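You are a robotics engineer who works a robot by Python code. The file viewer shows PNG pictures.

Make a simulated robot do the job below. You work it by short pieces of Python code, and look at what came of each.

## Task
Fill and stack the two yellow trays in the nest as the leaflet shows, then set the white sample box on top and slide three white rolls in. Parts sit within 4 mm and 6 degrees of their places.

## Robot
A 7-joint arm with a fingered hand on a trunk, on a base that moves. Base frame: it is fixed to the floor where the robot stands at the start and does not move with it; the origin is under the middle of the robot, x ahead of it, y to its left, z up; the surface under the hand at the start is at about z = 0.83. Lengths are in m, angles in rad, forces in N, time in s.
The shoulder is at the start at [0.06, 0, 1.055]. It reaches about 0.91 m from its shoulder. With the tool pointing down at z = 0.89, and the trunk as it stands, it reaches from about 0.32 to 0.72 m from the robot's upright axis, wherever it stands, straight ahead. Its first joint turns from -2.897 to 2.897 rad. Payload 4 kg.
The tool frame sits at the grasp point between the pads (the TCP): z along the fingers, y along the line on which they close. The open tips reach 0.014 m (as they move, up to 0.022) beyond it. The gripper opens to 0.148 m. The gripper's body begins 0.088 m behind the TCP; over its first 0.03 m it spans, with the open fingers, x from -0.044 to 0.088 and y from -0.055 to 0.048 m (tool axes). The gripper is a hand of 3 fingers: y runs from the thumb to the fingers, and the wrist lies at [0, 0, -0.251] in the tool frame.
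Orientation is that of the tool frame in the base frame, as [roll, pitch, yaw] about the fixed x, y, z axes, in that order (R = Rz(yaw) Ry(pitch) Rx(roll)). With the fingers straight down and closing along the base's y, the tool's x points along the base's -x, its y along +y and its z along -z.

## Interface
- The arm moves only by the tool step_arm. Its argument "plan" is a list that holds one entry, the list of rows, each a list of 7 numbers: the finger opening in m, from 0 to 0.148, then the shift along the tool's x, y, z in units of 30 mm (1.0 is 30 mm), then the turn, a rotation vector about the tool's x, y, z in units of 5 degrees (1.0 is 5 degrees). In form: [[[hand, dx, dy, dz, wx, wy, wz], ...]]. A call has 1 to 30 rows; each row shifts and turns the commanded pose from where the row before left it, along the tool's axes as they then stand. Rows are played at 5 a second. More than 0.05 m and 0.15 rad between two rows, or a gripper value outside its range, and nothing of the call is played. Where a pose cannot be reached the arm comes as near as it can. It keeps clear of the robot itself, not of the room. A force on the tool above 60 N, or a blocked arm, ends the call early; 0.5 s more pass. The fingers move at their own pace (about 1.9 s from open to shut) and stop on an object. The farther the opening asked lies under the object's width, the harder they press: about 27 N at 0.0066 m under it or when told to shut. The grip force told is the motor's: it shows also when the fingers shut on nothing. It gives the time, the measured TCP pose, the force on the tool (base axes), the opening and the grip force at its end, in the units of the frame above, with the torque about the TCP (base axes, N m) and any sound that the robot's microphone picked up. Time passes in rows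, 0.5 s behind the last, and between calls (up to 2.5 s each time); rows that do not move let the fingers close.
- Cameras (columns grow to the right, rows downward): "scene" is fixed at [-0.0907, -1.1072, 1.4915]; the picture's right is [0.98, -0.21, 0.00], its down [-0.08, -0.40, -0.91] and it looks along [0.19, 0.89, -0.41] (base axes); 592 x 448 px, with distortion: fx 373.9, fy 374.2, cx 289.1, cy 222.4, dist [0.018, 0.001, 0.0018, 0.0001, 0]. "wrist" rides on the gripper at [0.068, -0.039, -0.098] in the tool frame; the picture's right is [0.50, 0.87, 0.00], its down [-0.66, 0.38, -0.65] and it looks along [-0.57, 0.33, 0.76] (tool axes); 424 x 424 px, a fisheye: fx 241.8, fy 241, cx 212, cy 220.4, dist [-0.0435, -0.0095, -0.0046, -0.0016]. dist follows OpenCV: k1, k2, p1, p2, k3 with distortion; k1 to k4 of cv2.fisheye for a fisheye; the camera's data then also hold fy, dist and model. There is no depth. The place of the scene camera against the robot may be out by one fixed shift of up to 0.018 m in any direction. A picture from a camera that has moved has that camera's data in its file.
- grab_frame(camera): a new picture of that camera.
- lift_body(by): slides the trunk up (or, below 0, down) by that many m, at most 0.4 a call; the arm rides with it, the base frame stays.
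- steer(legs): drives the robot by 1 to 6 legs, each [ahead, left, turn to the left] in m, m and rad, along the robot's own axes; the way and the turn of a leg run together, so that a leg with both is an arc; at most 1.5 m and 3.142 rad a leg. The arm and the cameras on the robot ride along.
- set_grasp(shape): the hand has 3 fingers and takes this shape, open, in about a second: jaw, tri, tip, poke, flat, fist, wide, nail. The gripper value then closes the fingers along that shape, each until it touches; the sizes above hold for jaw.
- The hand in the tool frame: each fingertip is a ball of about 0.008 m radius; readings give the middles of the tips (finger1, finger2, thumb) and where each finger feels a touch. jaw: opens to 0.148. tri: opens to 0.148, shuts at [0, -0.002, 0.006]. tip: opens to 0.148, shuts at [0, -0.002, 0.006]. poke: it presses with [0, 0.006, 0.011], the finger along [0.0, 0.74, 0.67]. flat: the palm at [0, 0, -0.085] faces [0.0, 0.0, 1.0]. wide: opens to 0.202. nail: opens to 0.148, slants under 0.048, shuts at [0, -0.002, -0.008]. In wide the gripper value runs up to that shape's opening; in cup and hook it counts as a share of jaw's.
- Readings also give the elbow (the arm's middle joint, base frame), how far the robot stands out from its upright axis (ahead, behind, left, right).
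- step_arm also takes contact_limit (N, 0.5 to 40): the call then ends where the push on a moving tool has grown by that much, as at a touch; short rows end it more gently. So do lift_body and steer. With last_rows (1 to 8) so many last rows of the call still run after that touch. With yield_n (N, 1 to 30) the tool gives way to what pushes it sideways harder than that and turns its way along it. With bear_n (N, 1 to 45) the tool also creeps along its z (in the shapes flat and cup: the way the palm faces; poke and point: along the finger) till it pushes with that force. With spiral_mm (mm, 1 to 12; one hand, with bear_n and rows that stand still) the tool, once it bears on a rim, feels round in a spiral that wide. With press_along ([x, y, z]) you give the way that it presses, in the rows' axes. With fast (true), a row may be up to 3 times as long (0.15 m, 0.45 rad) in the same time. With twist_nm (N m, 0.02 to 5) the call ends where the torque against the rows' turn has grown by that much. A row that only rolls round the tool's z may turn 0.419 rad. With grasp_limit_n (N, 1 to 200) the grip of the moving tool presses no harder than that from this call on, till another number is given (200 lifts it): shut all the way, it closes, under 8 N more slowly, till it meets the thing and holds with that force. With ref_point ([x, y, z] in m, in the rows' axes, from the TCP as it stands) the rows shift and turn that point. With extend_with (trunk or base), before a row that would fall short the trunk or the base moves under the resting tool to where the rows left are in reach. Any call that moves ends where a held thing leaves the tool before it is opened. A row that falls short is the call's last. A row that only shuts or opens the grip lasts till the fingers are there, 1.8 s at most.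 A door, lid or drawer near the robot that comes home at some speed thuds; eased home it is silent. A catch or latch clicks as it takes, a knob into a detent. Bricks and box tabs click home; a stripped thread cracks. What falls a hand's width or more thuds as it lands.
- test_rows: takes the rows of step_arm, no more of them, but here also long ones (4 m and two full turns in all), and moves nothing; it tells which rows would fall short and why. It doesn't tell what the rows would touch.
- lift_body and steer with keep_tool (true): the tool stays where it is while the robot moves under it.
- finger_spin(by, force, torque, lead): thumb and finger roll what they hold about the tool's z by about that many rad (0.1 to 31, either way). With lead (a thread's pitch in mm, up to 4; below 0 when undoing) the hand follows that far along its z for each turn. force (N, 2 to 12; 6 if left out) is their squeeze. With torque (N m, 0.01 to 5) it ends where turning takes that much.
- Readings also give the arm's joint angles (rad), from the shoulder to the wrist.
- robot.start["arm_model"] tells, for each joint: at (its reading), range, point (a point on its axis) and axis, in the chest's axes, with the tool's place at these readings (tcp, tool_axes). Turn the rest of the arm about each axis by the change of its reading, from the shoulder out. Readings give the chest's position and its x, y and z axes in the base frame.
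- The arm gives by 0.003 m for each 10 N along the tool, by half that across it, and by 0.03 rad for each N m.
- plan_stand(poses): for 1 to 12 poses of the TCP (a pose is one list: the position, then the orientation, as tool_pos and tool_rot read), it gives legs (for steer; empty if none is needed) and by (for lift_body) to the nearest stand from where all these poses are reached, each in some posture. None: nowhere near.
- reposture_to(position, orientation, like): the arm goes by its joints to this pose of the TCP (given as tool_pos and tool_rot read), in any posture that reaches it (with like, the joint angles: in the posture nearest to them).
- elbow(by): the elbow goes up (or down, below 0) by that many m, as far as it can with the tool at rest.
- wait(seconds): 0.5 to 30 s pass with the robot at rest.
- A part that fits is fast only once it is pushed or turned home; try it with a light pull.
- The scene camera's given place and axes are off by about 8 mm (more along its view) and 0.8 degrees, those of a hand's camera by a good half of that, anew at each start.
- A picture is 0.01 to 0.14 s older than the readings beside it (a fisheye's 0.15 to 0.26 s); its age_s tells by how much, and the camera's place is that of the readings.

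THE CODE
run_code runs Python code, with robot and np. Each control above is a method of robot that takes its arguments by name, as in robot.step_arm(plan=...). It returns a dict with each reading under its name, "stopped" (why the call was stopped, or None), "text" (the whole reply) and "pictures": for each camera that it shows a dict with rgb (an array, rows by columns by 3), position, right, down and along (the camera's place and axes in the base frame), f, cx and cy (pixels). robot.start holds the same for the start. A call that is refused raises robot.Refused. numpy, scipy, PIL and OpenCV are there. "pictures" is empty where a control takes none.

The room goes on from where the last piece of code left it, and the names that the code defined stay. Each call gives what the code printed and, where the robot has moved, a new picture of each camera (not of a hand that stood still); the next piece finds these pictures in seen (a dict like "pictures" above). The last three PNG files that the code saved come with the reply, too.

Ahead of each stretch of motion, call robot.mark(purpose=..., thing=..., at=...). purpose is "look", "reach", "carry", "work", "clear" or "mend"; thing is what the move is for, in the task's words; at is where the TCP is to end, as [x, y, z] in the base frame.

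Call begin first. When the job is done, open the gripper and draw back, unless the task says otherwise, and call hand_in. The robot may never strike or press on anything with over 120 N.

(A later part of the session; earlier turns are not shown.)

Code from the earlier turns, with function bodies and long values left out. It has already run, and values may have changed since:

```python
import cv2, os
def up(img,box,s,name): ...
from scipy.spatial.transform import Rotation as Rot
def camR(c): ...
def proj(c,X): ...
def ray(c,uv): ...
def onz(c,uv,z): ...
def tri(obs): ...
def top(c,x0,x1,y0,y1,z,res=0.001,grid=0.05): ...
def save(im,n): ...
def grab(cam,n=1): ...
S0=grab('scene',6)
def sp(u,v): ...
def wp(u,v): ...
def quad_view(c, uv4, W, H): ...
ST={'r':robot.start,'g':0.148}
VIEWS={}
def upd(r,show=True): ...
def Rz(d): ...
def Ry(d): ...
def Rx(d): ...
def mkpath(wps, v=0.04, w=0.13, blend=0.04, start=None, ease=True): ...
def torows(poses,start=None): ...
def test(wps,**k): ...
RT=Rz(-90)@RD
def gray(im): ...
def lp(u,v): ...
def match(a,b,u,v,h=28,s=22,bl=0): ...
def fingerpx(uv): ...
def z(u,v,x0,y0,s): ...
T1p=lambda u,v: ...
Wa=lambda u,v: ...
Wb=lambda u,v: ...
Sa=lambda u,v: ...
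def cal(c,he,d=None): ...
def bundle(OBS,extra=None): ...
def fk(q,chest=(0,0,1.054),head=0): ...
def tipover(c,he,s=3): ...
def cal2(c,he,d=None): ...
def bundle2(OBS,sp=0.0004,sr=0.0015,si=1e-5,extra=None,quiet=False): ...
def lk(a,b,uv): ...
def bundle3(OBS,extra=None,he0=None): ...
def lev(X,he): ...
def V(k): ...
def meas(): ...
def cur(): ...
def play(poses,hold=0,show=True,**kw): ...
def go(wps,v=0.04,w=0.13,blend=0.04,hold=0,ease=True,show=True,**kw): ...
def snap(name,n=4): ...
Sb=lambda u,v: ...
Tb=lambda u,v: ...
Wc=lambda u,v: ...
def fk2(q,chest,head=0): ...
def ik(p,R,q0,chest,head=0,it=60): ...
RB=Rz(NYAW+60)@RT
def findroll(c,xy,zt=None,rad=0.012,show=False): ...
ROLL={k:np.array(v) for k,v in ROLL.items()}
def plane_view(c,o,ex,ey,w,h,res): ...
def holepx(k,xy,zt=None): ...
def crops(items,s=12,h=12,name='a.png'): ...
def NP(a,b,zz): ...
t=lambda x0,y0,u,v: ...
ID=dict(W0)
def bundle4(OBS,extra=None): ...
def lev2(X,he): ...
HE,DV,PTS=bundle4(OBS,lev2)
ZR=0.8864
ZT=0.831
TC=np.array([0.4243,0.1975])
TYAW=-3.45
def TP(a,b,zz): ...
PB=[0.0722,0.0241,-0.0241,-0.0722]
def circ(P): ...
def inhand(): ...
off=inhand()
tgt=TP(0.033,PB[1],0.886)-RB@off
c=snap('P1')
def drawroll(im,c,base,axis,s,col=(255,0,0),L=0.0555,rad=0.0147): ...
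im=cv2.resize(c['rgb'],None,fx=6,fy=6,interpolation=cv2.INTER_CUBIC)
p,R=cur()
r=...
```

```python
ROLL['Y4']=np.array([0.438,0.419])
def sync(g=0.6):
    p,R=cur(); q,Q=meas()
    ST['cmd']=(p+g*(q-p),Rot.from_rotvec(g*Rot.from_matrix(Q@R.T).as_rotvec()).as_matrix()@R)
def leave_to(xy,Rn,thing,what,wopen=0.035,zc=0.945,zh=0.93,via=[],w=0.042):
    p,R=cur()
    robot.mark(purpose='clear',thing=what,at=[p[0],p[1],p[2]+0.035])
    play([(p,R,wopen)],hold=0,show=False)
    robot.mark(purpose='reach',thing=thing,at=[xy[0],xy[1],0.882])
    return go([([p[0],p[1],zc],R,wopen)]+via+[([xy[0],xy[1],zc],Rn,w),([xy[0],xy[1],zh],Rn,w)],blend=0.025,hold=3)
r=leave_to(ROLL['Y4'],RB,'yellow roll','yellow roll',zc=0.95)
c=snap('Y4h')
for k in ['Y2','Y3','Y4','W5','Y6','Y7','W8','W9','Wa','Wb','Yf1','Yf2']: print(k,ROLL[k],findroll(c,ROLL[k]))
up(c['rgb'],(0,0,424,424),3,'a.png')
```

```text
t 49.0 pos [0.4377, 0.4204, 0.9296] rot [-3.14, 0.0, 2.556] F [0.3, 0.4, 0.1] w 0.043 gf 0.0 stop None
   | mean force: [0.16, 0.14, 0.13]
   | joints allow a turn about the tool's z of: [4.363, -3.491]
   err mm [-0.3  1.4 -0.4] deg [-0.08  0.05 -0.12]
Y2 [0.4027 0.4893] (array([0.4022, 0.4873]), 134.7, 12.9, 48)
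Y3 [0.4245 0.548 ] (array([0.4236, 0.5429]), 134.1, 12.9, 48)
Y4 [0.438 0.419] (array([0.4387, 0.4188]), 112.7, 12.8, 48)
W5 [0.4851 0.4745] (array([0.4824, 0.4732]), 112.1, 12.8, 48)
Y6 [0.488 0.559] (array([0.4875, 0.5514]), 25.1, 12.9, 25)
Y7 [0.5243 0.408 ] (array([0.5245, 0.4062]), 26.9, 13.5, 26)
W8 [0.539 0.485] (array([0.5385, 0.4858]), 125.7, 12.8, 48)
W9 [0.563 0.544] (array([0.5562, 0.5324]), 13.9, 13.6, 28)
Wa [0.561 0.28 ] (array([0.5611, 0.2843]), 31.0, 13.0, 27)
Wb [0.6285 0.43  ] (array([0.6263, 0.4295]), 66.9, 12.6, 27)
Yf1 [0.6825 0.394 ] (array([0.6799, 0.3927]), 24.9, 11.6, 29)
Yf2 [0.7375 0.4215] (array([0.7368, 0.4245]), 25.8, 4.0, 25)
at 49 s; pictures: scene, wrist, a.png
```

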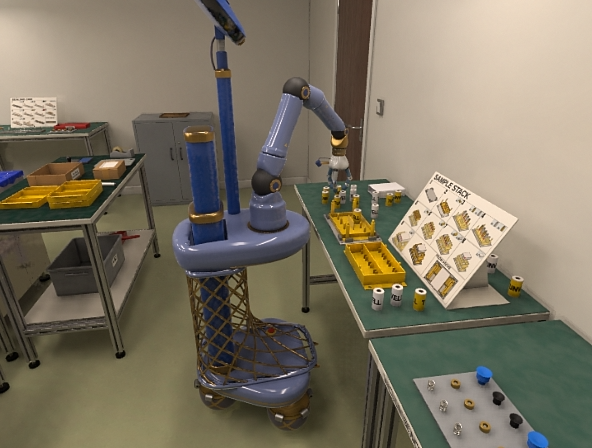

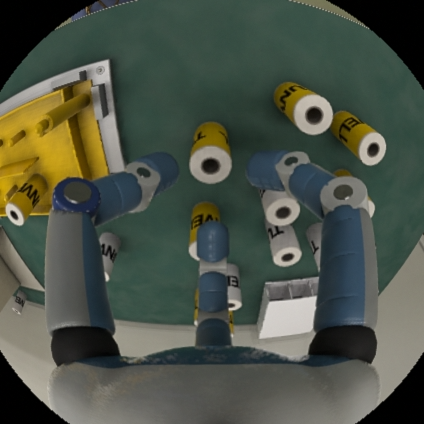

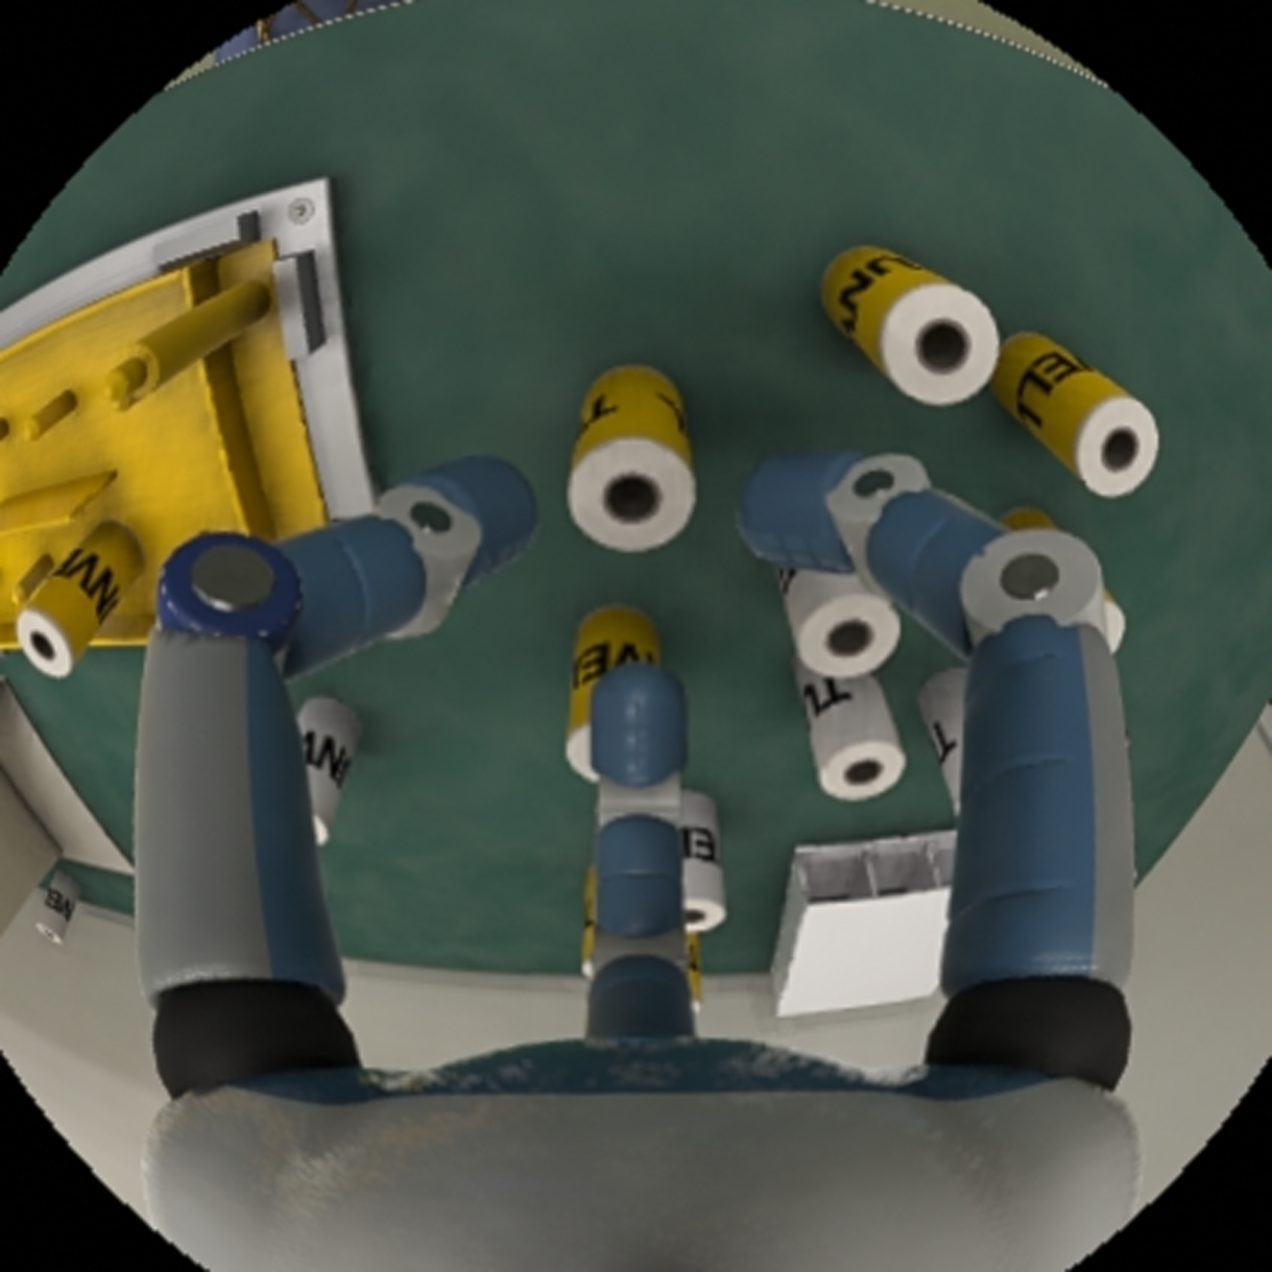

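```python
for k,v in dict(Y2=(0.4022,0.4873),Y3=(0.4236,0.5429),Y4=(0.4387,0.4188),W5=(0.4824,0.4732),Y6=(0.4875,0.5535),Y7=(0.5245,0.4062),W8=(0.5385,0.4858),Wb=(0.6275,0.4285),Yf1=(0.682,0.3925),Yf2=(0.7367,0.42),Wa=(0.5617,0.2812)).items(): ROLL[k]=np.array(v)
def pick(xy,R,zg=0.882,w=0.042):
    sync(0.7)
    pg=np.r_[xy,zg]-R@[0,0.0015,0]
    r=play(mkpath([(pg,R,None)],v=0.018)+[(pg,R,0.0)],hold=1,grasp_limit_n=10)
    ok=0.02<r['gripper_width']<0.031 and r['grasp_force']>5
    ST['bot']=meas()[0][2]-ZT
    print('held',ok,inhand()); return ok
def toppeg(a,b,R,thing,via=[],zc=0.97):
    off=inhand(); tgt=TP(a,b,0.839+ST['bot'])-R@off
    robot.mark(purpose='carry',thing=thing,at=tgt.tolist())
    sync(0.5); p,Q=cur()
    r=go([([p[0],p[1],zc],Q,None)]+via+[([tgt[0],tgt[1],zc],R,None),([tgt[0],tgt[1],tgt[2]+0.035],R,None)],v=0.038,blend=0.03,hold=1)
    return tgt
def seat(tgt,R):
    sync(0.5)
    r=go([(tgt+[0,0,0.030],R,None),(tgt-[0,0,0.004],R,None)],v=0.005,blend=0,ease=False,contact_limit=3)
    dz=meas()[0][2]-tgt[2]; print('seat dz',round(dz,4)); return abs(dz)<0.003
if pick(ROLL['Y4'],RB):
    tgt=toppeg(0.033,PB[3],RB,'yellow roll')
    if ST['r']['gripper_width']>0.02: seat(tgt,RB)
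```

```text
t 51.8 pos [0.4377, 0.4178, 0.8823] rot [-3.14, 0.0, 2.556] F [-0.2, -0.5, -0.7] w 0.0257 gf 10.1 stop None
   | mean force: [0.21, -0.35, 0.6]
   | touch: [[0.0134, 0.0071, 0.0054], [-0.0106, 0.0069, 0.0064], [-0.0005, -0.0145, 0.0053]]
   | joints allow a turn about the tool's z of: [4.363, -3.491]
   err mm [-0.2  0.3  0.3] deg [-0.08  0.05 -0.12]
held True [ 0.0015 -0.0002  0.    ]
t 55.1 pos [0.4536, 0.123, 0.9255] rot [3.14, 0.001, 2.557] F [0.2, 0.4, 0.4] w 0.0261 gf 9.9 stop None
   | touch: [[0.0132, 0.0074, 0.0054], [-0.0119, 0.0083, 0.0062], [-0.0005, -0.0139, 0.0046]]
   | joints allow a turn about the tool's z of: [5.236, -1.92]
   err mm [-0.7  0.2  0.2] deg [ 0.04 -0.1  -0.06]
t 57.4 pos [0.4545, 0.1231, 0.8896] rot [3.14, 0.001, 2.557] F [-0.3, -0.2, -0.8] w 0.0264 gf 9.8 stop stopped in row 8: the force on the tool changed by as much as was asked; the commanded pose now lies on the row's line, as far along as the tool got
   | touch: [[0.0132, 0.0074, 0.0053], [-0.0118, 0.0071, 0.0052], [0.0001, -0.0141, 0.0049]]
   | joints allow a turn about the tool's z of: [5.236, -2.793]
   | stopped in row 8: the force on the tool changed by as much as was asked; the commanded pose now lies on the row's line, as far along as the tool got
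   err mm [0.2 0.3 3.3] deg [ 0.04 -0.1  -0.06]
seat dz -0.0007
at 57 s; pictures: scene, wrist
```

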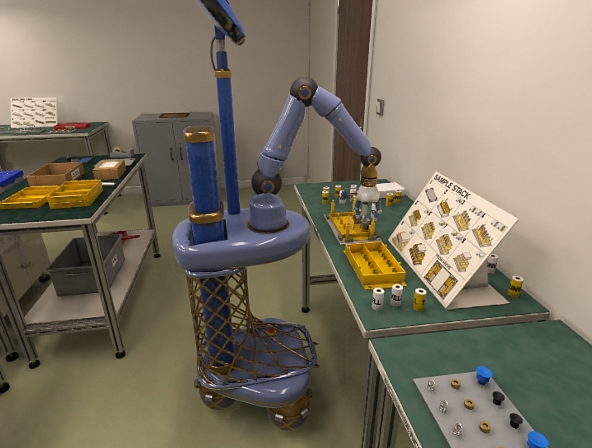

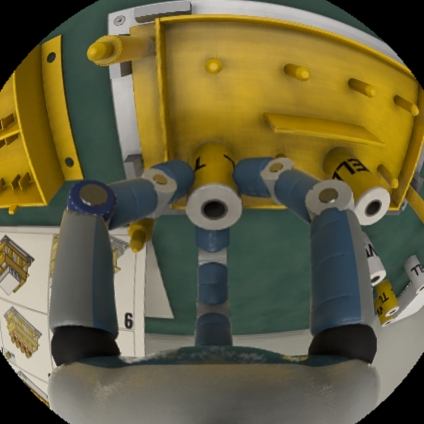

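```python
c=snap('P2')
up(VIEWS['T2']['rgb'],(10,190,210,370),6,'a.png')
up(VIEWS['N4']['rgb'],(190,230,330,360),9,'b.png')
up(S0['rgb'],(430,160,560,330),8,'c.png')
Vb=V('T1b')
print('behind',onz(Vb,[Tb(596,688),Tb(407,890),Tb(236,1015)],ZR))
print('behind scene',onz(V('S0'),[Sb(813,623),Sb(911,712)],ZR))
print('table',onz(V('S0'),[Sb(300,922),Sb(1038,848),Sb(18,338),Sb(388,316),Sb(830,675)],ZT))
print('table back',onz(Vb,[Tb(790,455),Tb(660,580),Tb(470,780),Tb(300,955),wp(1160,140),wp(900,440)],ZT))
print('leaflet top',tri([(V('S0'),Sb(584,287)),(V('L2'),wp(940,913))]))
print('prop',onz(Vb,[Tb(668,92),Tb(443,340),Tb(75,207)],ZT+0.003),onz(V('S0'),[Sb(880,812),Sb(793,745),Sb(695,752),Sb(625,835)],ZT+0.003))
```

```text
behind [[ 0.7513 -0.0811  0.8864]
 [ 0.7471 -0.2086  0.8864]
 [ 0.7271 -0.3365  0.8864]]
behind scene [[ 0.7471 -0.2092  0.8864]
 [ 0.7271 -0.3354  0.8864]]
table [[ 0.2481 -0.3933  0.831 ]
 [ 0.7619 -0.4257  0.831 ]
 [ 0.3197  0.7822  0.831 ]
 [ 0.842   0.7547  0.831 ]
 [ 0.78   -0.2036  0.831 ]]
table back [[ 0.7915 -0.05    0.831 ]
 [ 0.7853 -0.1115  0.831 ]
 [ 0.7784 -0.2392  0.831 ]
 [ 0.7685 -0.4092  0.831 ]
 [ 0.8224  0.4637  0.831 ]
 [ 0.8069  0.223   0.831 ]]
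leaflet top (array([0.6714, 0.0495, 1.0922]), [array([-0.2, -0.3]), array([-0.6, -0.9])])
prop [[ 0.7123  0.0488  0.834 ]
 [ 0.6983 -0.0363  0.834 ]
 [ 0.6126 -0.0265  0.834 ]] [[ 0.6844 -0.3731  0.834 ]
 [ 0.6808 -0.2887  0.834 ]
 [ 0.6044 -0.2817  0.834 ]
 [ 0.4973 -0.36    0.834 ]]
at 57 s; pictures: a.png, b.png, c.png
```

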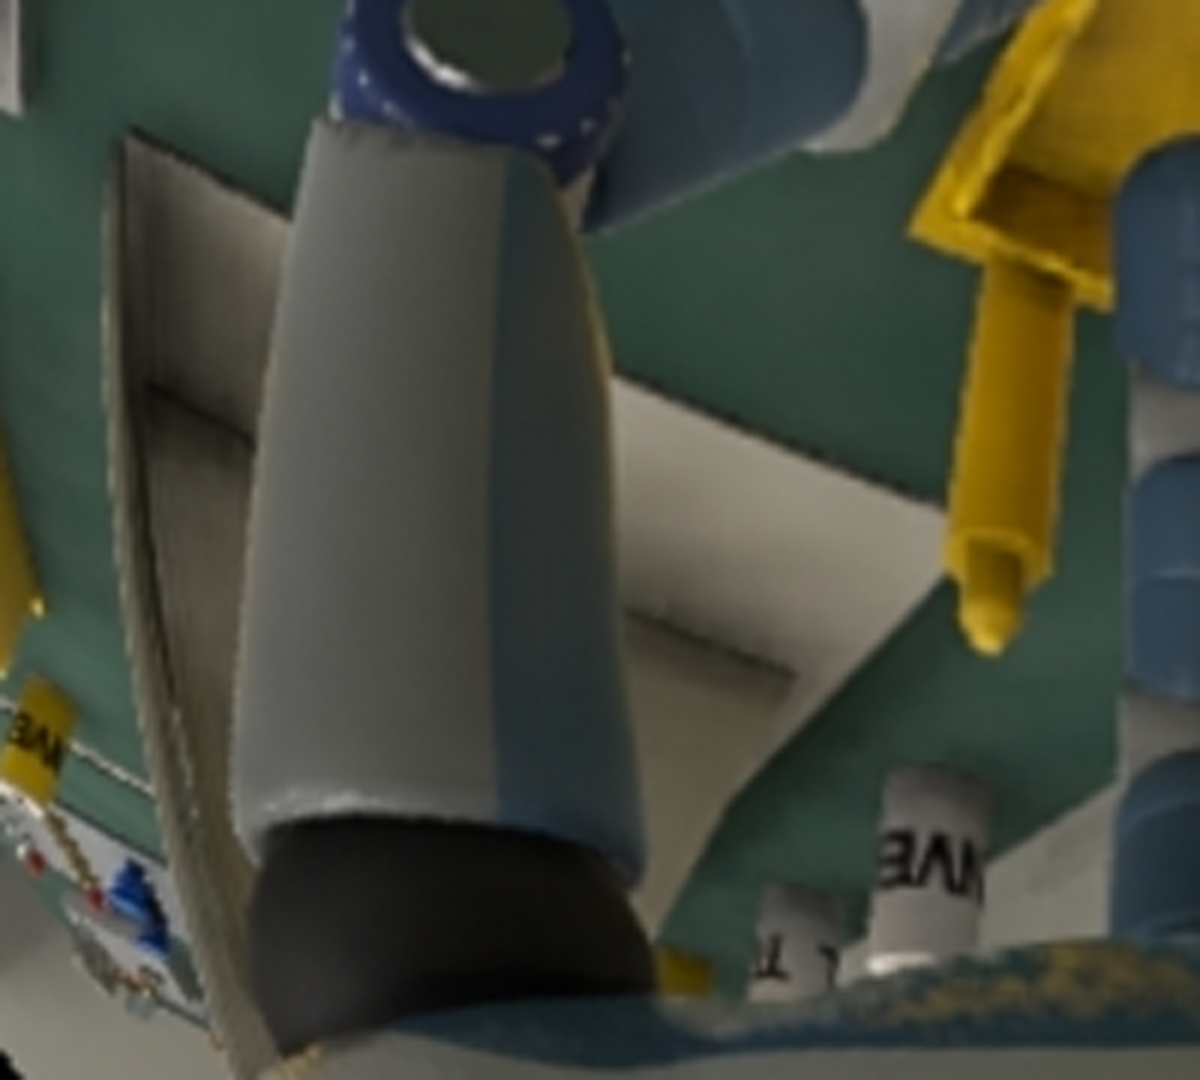

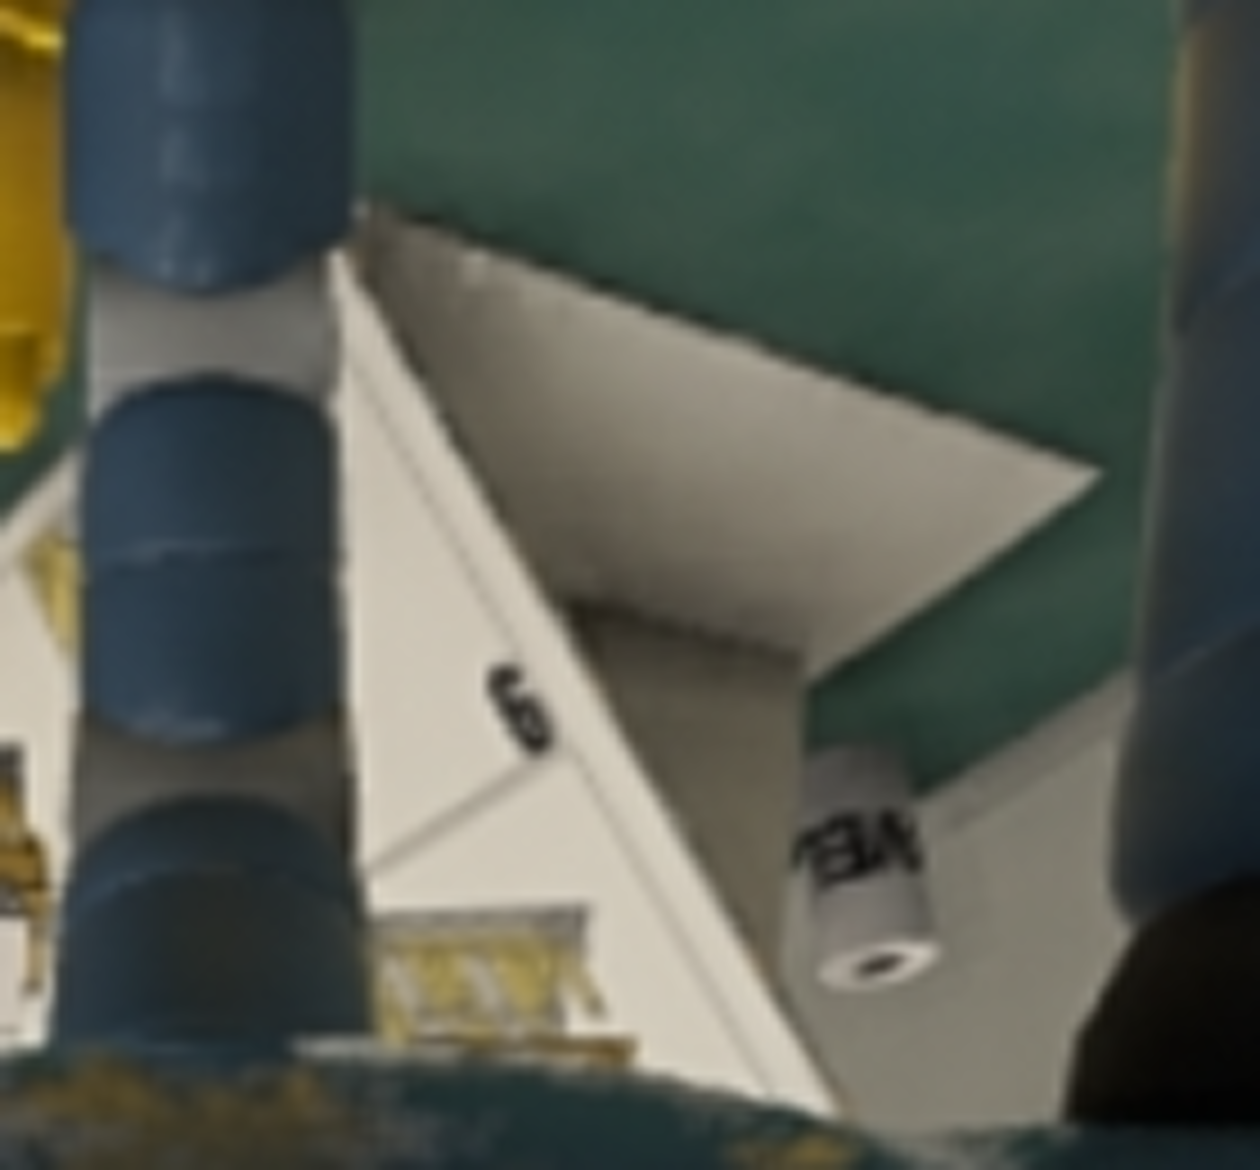

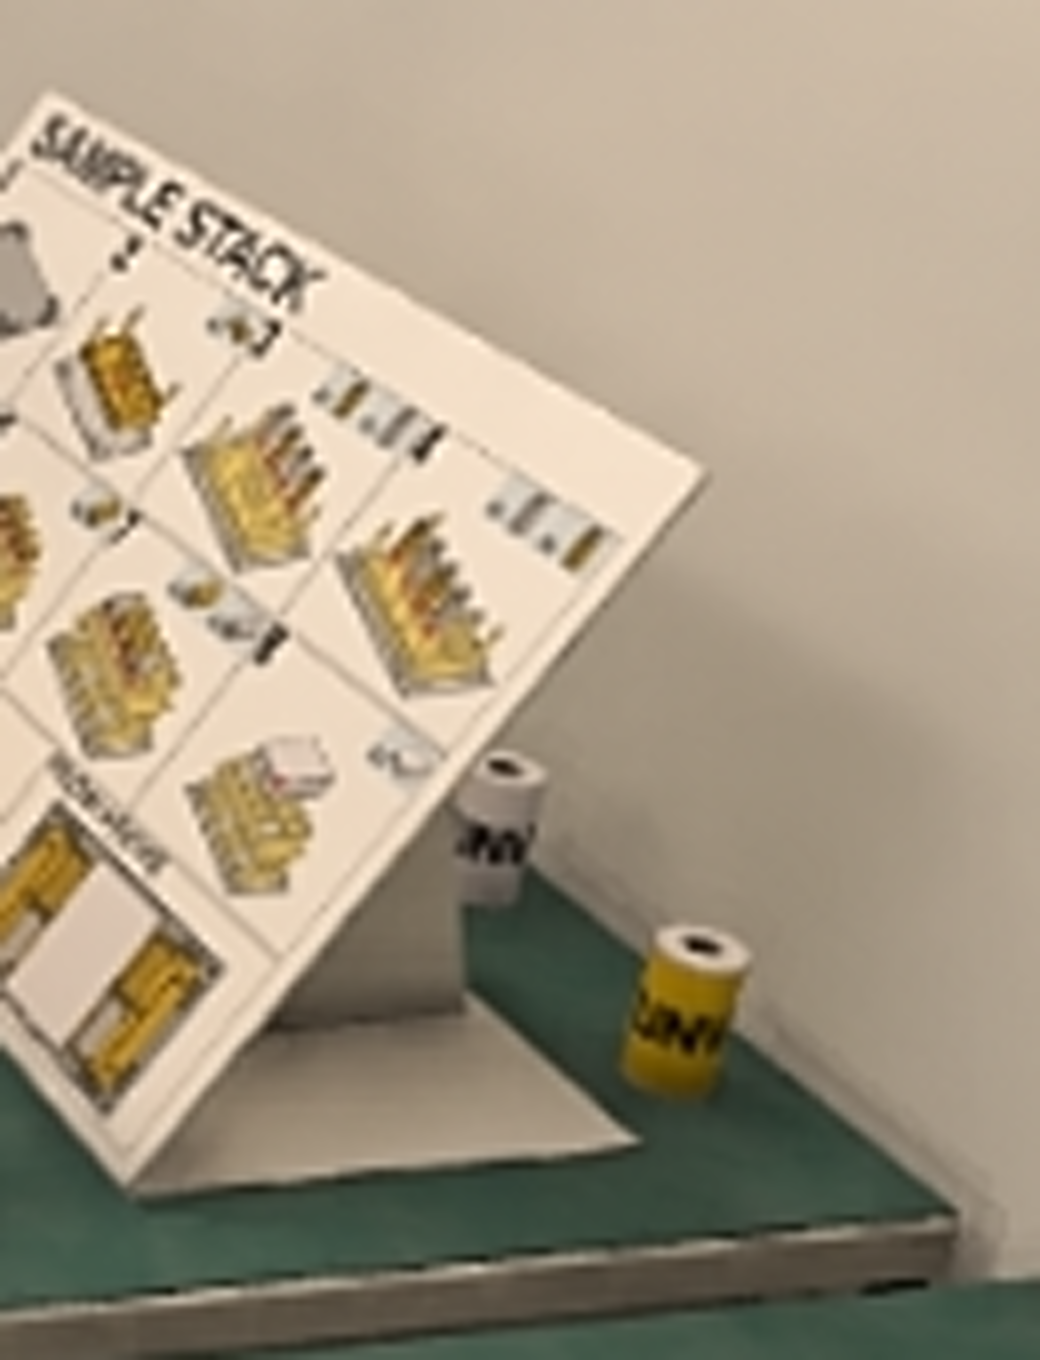

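```python
def onplane(c,uv,n,d):
    r=ray(c,uv); o=np.asarray(c['position']); n=np.array(n,float)
    return o+r*((d-o@n)/(r@n))[:,None]
eyL=np.array([0.0625,0.998,0])
print(onplane(V('S0'),[z(468,1015,430,160,8),z(455,800,430,160,8)],eyL,eyL@[0.6808,-0.2887,0]))
print(onplane(V('T1b'),[Tb(443,340),Tb(385,490),Tb(300,720),Tb(200,1000)],eyL,eyL@[0.6983,-0.0363,0]))
print(onplane(V('S0'),[Sb(913,473)],eyL,eyL@[0.4973,-0.36,0]))
CI=cal(ID,HE)
for nm,dj,kn in [('w.148',(193,424),(150,573)),('w.042',(433,517),(238,577)),('w.028',(467,530),(272,582)),('w.0026',(543,563),(357,605))]:
    print(nm,onplane(CI,wp(*dj),[1,0,0],0.0085),onplane(CI,wp(*kn),[1,0,0],0.0105))
print('roll grip',onplane(CI,z(272,484,120,100,6),[1,0,0],0.0085))
# thumb outline in its own plane
for k in ['Y4h','Y1g','T5']:
    c=dict(CI); c['rgb']=VIEWS[k]['rgb']
    im=plane_view(c,[0,-0.08,-0.09],[0,1,0],[0,0,1],0.1,0.115,0.0002).copy()
    for y in np.arange(-0.08,0.021,0.01):
        for zz in np.arange(-0.09,0.025,0.01): cv2.drawMarker(im,(int((y+0.08)/0.0002),int((zz+0.09)/0.0002)),(255,0,0) if abs(y)>1e-4 and abs(zz)>1e-4 else (0,255,255),0,6,1)
    tp=VIEWS[k]['tips'][2]; cv2.circle(im,(int((tp[1]+0.08)/0.0002),int((tp[2]+0.09)/0.0002)),4,(0,255,0),-1)
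    globals()['im_'+k]=im
save(np.hstack([im_Y4h,im_Y1g,im_T5]),'a.png')
```

```text
[[ 0.6819 -0.2888  0.8319]
 [ 0.656  -0.2871  0.9268]]
[[ 0.6983 -0.0363  0.834 ]
 [ 0.686  -0.0355  0.8778]
 [ 0.67   -0.0345  0.9346]
 [ 0.6529 -0.0335  0.9933]]
[[ 0.6431 -0.3691  1.095 ]]
w.148 [[ 0.0085 -0.0785 -0.0147]] [[ 0.0105 -0.0658 -0.047 ]]
w.042 [[ 0.0085 -0.0387 -0.0126]] [[ 0.0105 -0.0565 -0.042 ]]
w.028 [[ 0.0085 -0.0333 -0.0122]] [[ 0.0105 -0.0527 -0.0405]]
w.0026 [[ 0.0085 -0.0211 -0.012 ]] [[ 0.0105 -0.0426 -0.0384]]
roll grip [[ 0.0085 -0.0288 -0.0119]]
at 57 s; pictures: a.png
```

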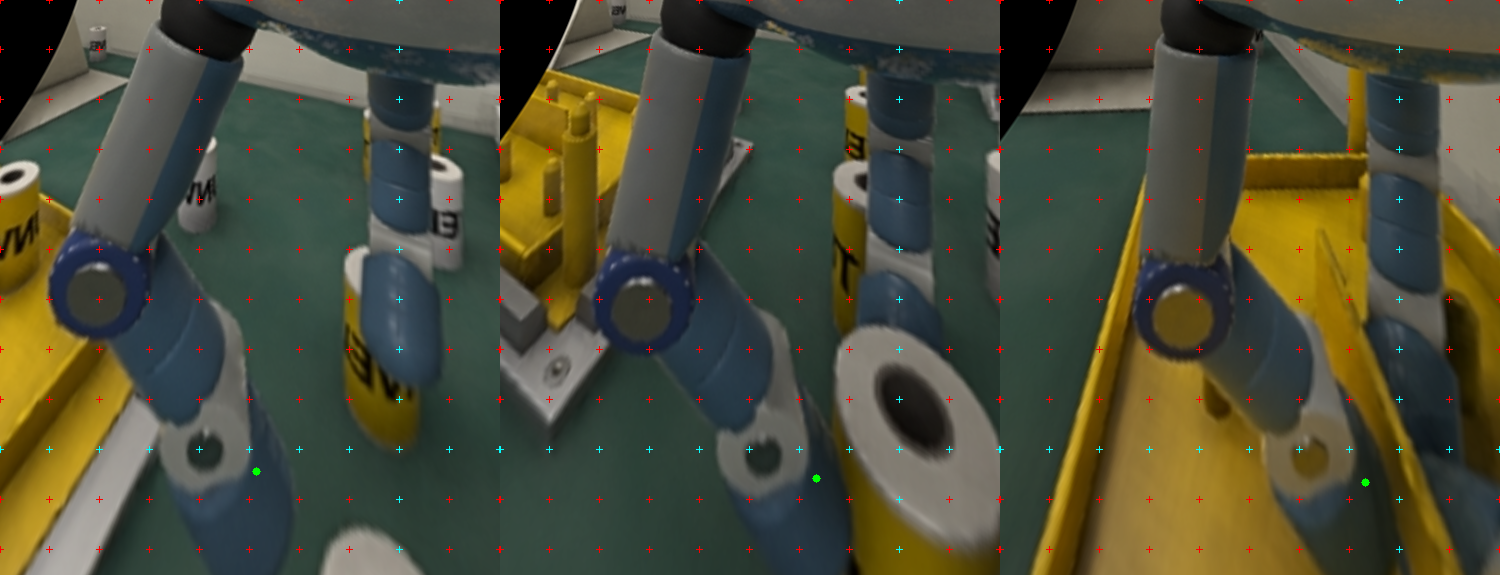

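```python
def finger_pts(r):
    # radial distance and z of base, knuckle, distal joint, tip for tip radius r
    rs=[0.007,0.022,0.029,0.082]
    kn=(np.interp(r,rs,[0.0426,0.0527,0.0565,0.0658]),np.interp(r,rs,[-0.0384,-0.0405,-0.042,-0.047]))
    dj=(np.interp(r,rs,[0.0211,0.0333,0.0387,0.0785]),np.interp(r,rs,[-0.012,-0.0122,-0.0126,-0.0147]))
    return [(0.036,-0.088),kn,dj,(r+0.001,0.006)]
FD=np.array([[0.866,0.5],[-0.866,0.5],[0,-1]])
FRAD=[0.0105,0.0105,0.0092,0.008]
def finger_spheres(rr,n=5):
    out=[]
    for d,r in zip(FD,rr):
        P=finger_pts(r)
        for i in range(3):
            for s in np.linspace(0,1,n,endpoint=(i==2)):
                a=np.array(P[i])*(1-s)+np.array(P[i+1])*s
                out.append([*(d*a[0]),a[1],FRAD[i]*(1-s)+FRAD[i+1]*s])
    return np.array(out)
def drawsph(im,c,S,s,col=(255,0,0)):
    for X in S:
        d=X[:3]-c['position']; D=np.linalg.norm(d); d/=D
        a=np.cross(d,[0.3,0.5,0.1]);a/=np.linalg.norm(a);b=np.cross(d,a);t=np.linspace(0,6.3,40)[:,None]
        uv=proj(c,X[:3]+X[3]*(np.cos(t)*a+np.sin(t)*b)); cv2.polylines(im,[np.int32((uv+.5)*s)],True,col,1)
ims=[]
for k in ['Y4h','P2']:
    im=cv2.resize(VIEWS[k]['rgb'],None,fx=4,fy=4,interpolation=cv2.INTER_CUBIC)
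    drawsph(im,CI,finger_spheres(np.hypot(*VIEWS[k]['tips'][:,:2].T),2),4); ims.append(im[550:1250,150:1550])
save(np.vstack(ims),'a.png')
S=grab('scene',8); up(S['rgb'],(240,60,420,260),7,'b.png'); VIEWS['S3']=S
print(ST['r']['joint angles'],ST['r']['chest position'])
```

```text
[0.066, 0.307, -0.136, 2.129, 0.065, 0.705, -1.23] [0.0261, 0.1908, 1.0545]
at 57 s; pictures: a.png, b.png
```

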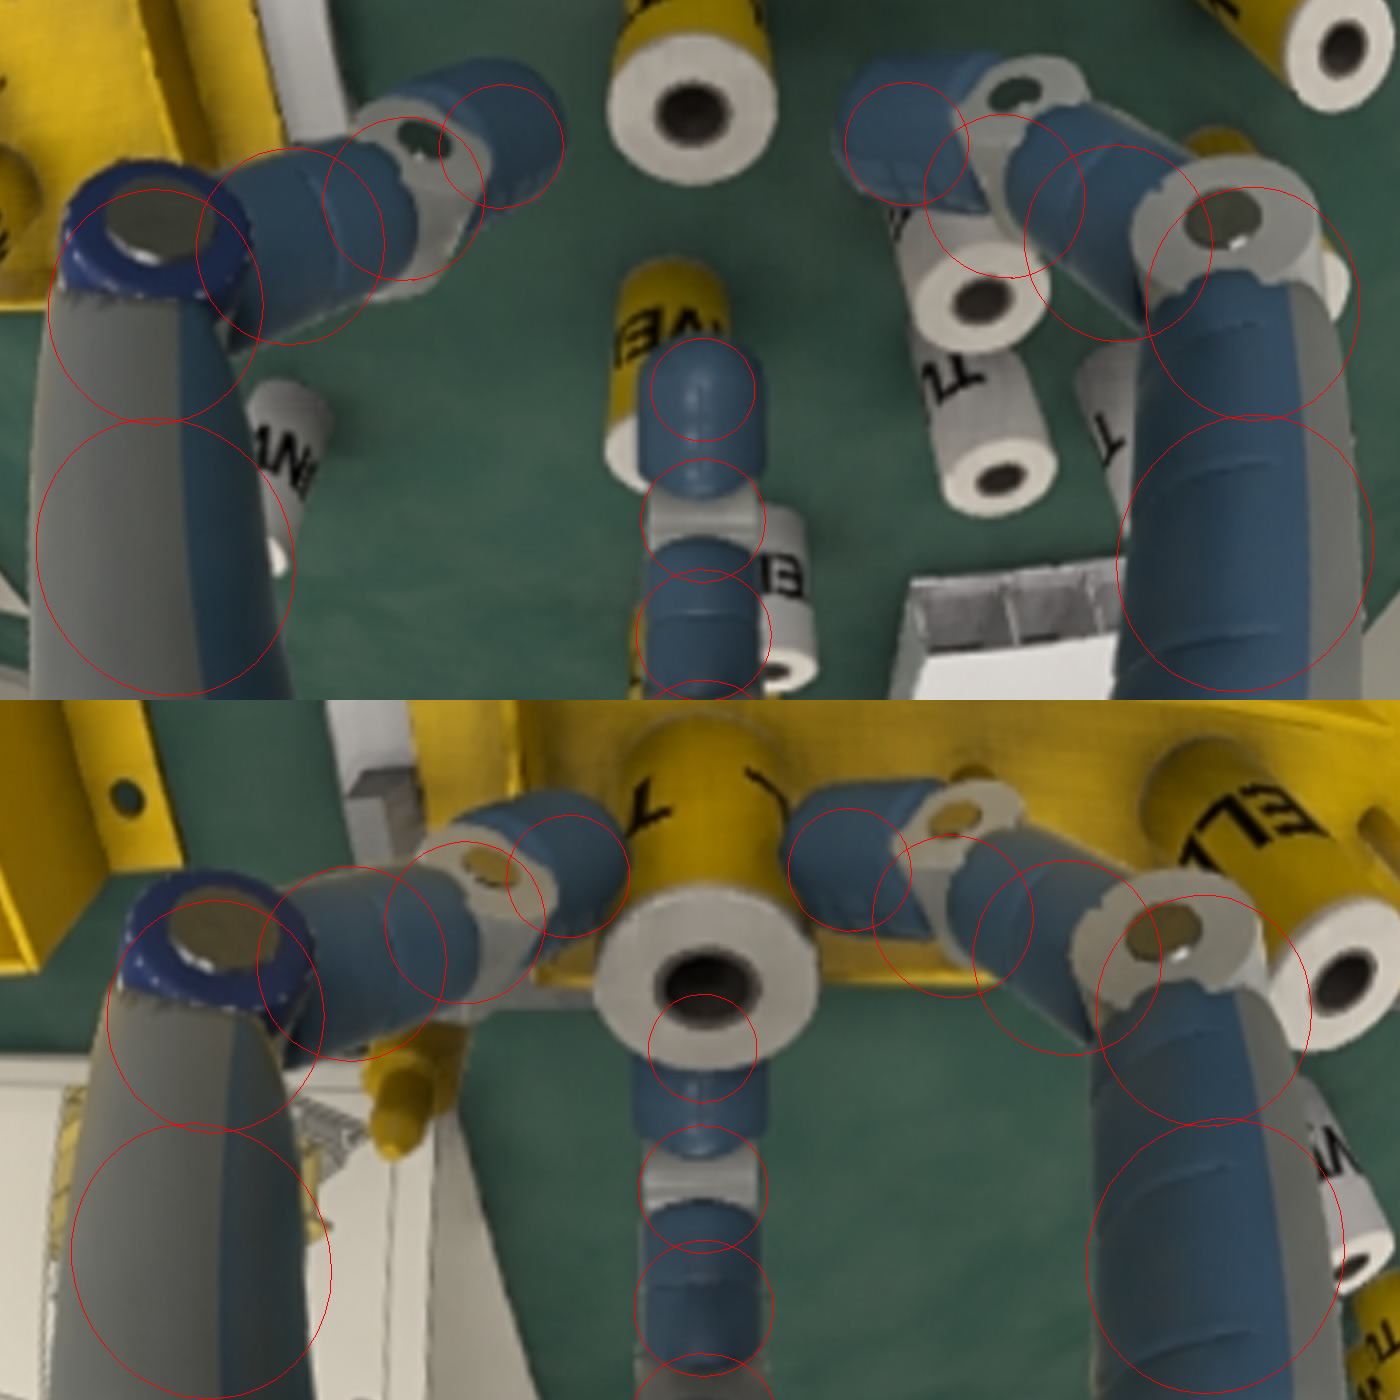

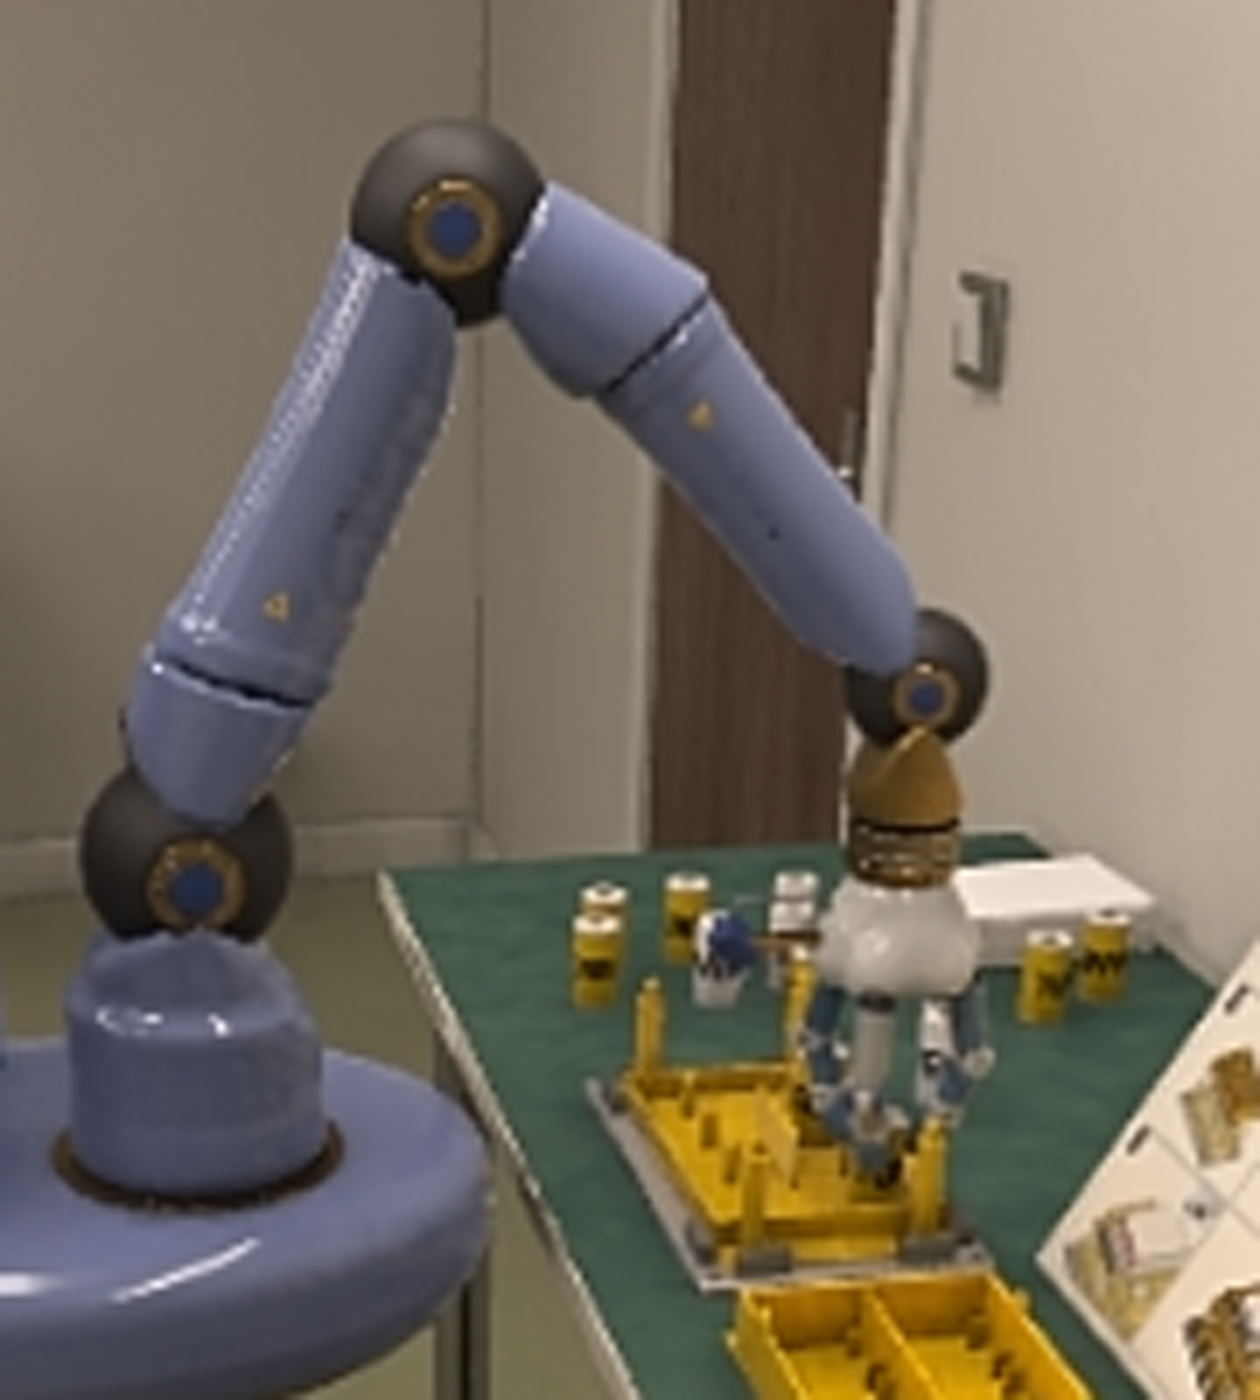

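```python
from scipy.optimize import minimize
def finger_pts(r):
    rs=[0.007,0.022,0.029,0.082]
    kn=(np.interp(r,rs,[0.0426,0.0527,0.0565,0.0658]),np.interp(r,rs,[-0.0384,-0.0405,-0.042,-0.047]))
    dj=(np.interp(r,rs,[0.0211,0.0333,0.0387,0.0785]),np.interp(r,rs,[-0.012,-0.0122,-0.0126,-0.0147]))
    return [(0.036,-0.088),kn,dj,(r+0.004,0.006)]
FRAD=[0.0105,0.0105,0.0098,0.009]
def hand_spheres(w):
    rr=[w/2+0.008]*3 if np.isscalar(w) else w
    S=[finger_spheres(rr,3)]
    a=np.linspace(0,2*np.pi,16,endpoint=False)
    for zz in (-0.098,-0.112,-0.126): S.append(np.c_[0.038*np.cos(a),0.038*np.sin(a),0*a+zz,0*a+0.01])
    S.append([[0,0,zz,0.033] for zz in(-0.15,-0.17,-0.19,-0.21,-0.23)])
    S.append([[0.071,-0.041,-0.102,0.019],[0.052,-0.03,-0.105,0.01]])
    return np.vstack(S)
def arm_spheres(pts):
    S=[[*pts[5],0.037],[*pts[3],0.05]]
    for s in np.linspace(0,1,12)[1:]: S.append([*(pts[5]*(1-s)+pts[4]*s),0.037+0.004*s])
    for s in np.linspace(0,1,4): S.append([*(pts[3]*(1-s)+pts[1]*s),0.048])
    return np.array(S)
L0=np.array([0.523,0.0585,0]); EU=np.array([0.998,-0.0625,0]); EV=np.array([0.0625,0.998,0]); EZ=np.array([0,0,1.])
def sdbox(Q,h):
    d=np.abs(Q)-h; return np.linalg.norm(np.maximum(d,0),axis=-1)+np.minimum(d.max(-1),0)
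def sdcyl(X,c,r,z0,z1):
    d=np.stack([np.linalg.norm(X[:,:2]-c[:2],axis=1)-r,np.abs(X[:,2]-(z0+z1)/2)-(z1-z0)/2],-1)
    return np.linalg.norm(np.maximum(d,0),axis=-1)+np.minimum(d.max(-1),0)
def sd_leaf(X):
    u=(X-L0)@EU; v=(X-L0)@EV; zz=X[:,2]-0.833
    d=np.array([0.148,0.261]); Ll=np.linalg.norm(d); d/=Ll
    s=u*d[0]+zz*d[1]; n=u*d[1]-zz*d[0]
    a=sdbox(np.stack([s-Ll/2,n-0.0015,v+0.21],-1),np.array([Ll/2,0.002,0.212]))
    b=np.maximum.reduce([(u-0.181+0.283*zz)*0.962,-n,np.abs(v+0.21)-0.128])
    return np.minimum(a,b)
def sd_wall(X): return 0.273-(X-L0)@EU
def clear_gap(p,R,w,q0,chest,held=False):
    q,e=ik(p,R,q0,chest); pts=fk2(q,chest)[2]
    H=hand_spheres(w); H=np.c_[p+H[:,:3]@R.T,H[:,3]]
    if held: H=np.vstack([H,[[*(p+[0,0,-d]),0.015] for d in (0.01,0.025,0.04)]])
    A=arm_spheres(pts)
    return dict(q=q,e=e,wall=(sd_wall(H[:,:3])-H[:,3]).min(),leafH=(sd_leaf(H[:,:3])-H[:,3]).min(),leafA=(sd_leaf(A[:,:3])-A[:,3]).min(),reach=np.linalg.norm(pts[5]-pts[1]))
RL=Rz(-3.58)
def Rgap(tu,tv,yaw): return RL@Ry(-tu)@Rx(tv)@Rz(yaw)@RT
ROLL['Wh1']=np.array([0.7513,-0.0811]);ROLL['Wh2']=np.array([0.7471,-0.2089]);ROLL['Yh3']=np.array([0.7271,-0.336])
for k,v in dict(Wr1=(0.317,-0.3098),Wr2=(0.3754,-0.3033),Yr3=(0.4272,-0.3369)).items(): ROLL[k]=np.array(v)
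q0=np.array([0,1.0,-0.15,0.9,0.1,1.2,0])
for base in [(0.03,-0.08),(0.03,-0.14),(0.045,-0.10)]:
    chest=np.array([*base,1.154]); print(base)
    for k in ['Wh1','Wh2','Yh3']:
        for tu in (8,11,14):
            R=Rgap(tu,0,0); p=np.r_[ROLL[k],0.876]-R@[0,0,0.006]
            d=clear_gap(p,R,0.038,q0,chest); print(' ',k,tu,{a:round(float(b),3) for a,b in d.items() if a!='q'})
save(top(VIEWS['S3']|cal(S0,HE)|{'rgb':VIEWS['S3']['rgb']},-0.45,0.5,-0.6,0.7,0.0,res=0.001,grid=0.1),'a.png')
up(VIEWS['S3']['rgb'],(170,230,430,448),5,'b.png')
```

```text
(0.03, -0.08)
  Wh1 8 {'e': 0.0, 'wall': 0.003, 'leafH': 0.006, 'leafA': 0.013, 'reach': 0.626}
  Wh1 11 {'e': 0.0, 'wall': 0.008, 'leafH': 0.003, 'leafA': 0.008, 'reach': 0.613}
  Wh1 14 {'e': 0.0, 'wall': 0.011, 'leafH': -0.002, 'leafA': 0.003, 'reach': 0.6}
  Wh2 8 {'e': 0.0, 'wall': -0.001, 'leafH': 0.01, 'leafA': 0.009, 'reach': 0.635}
  Wh2 11 {'e': 0.0, 'wall': 0.004, 'leafH': 0.007, 'leafA': 0.011, 'reach': 0.622}
  Wh2 14 {'e': 0.0, 'wall': 0.007, 'leafH': 0.002, 'leafA': 0.006, 'reach': 0.609}
  Yh3 8 {'e': 0.0, 'wall': 0.011, 'leafH': 0.012, 'leafA': 0.008, 'reach': 0.653}
  Yh3 11 {'e': 0.0, 'wall': 0.016, 'leafH': 0.003, 'leafA': 0.007, 'reach': 0.641}
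  Yh3 14 {'e': 0.0, 'wall': 0.019, 'leafH': -0.009, 'leafA': -0.001, 'reach': 0.629}
(0.03, -0.14)
  Wh1 8 {'e': 0.0, 'wall': 0.003, 'leafH': 0.006, 'leafA': 0.013, 'reach': 0.629}
  Wh1 11 {'e': 0.0, 'wall': 0.008, 'leafH': 0.003, 'leafA': 0.008, 'reach': 0.616}
  Wh1 14 {'e': 0.0, 'wall': 0.011, 'leafH': -0.002, 'leafA': 0.003, 'reach': 0.603}
  Wh2 8 {'e': 0.0, 'wall': -0.001, 'leafH': 0.01, 'leafA': 0.01, 'reach': 0.625}
  Wh2 11 {'e': 0.0, 'wall': 0.004, 'leafH': 0.007, 'leafA': 0.012, 'reach': 0.612}
  Wh2 14 {'e': 0.0, 'wall': 0.007, 'leafH': 0.002, 'leafA': 0.006, 'reach': 0.599}
  Yh3 8 {'e': 0.0, 'wall': 0.011, 'leafH': 0.012, 'leafA': 0.012, 'reach': 0.632}
  Yh3 11 {'e': 0.0, 'wall': 0.016, 'leafH': 0.003, 'leafA': 0.009, 'reach': 0.62}
  Yh3 14 {'e': 0.0, 'wall': 0.019, 'leafH': -0.009, 'leafA': -0.001, 'reach': 0.607}
(0.045, -0.1)
  Wh1 8 {'e': 0.0, 'wall': 0.003, 'leafH': 0.006, 'leafA': 0.013, 'reach': 0.612}
  Wh1 11 {'e': 0.0, 'wall': 0.008, 'leafH': 0.003, 'leafA': 0.011, 'reach': 0.598}
  Wh1 14 {'e': 0.0, 'wall': 0.011, 'leafH': -0.002, 'leafA': 0.003, 'reach': 0.586}
  Wh2 8 {'e': 0.0, 'wall': -0.001, 'leafH': 0.01, 'leafA': 0.011, 'reach': 0.616}
  Wh2 11 {'e': 0.0, 'wall': 0.004, 'leafH': 0.007, 'leafA': 0.014, 'reach': 0.603}
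  Wh2 14 {'e': 0.0, 'wall': 0.007, 'leafH': 0.002, 'leafA': 0.006, 'reach': 0.59}
  Yh3 8 {'e': 0.0, 'wall': 0.011, 'leafH': 0.012, 'leafA': 0.013, 'reach': 0.632}
  Yh3 11 {'e': 0.0, 'wall': 0.016, 'leafH': 0.003, 'leafA': 0.008, 'reach': 0.619}
  Yh3 14 {'e': 0.0, 'wall': 0.019, 'leafH': -0.009, 'leafA': -0.001, 'reach': 0.607}
at 57 s; pictures: a.png, b.png
```

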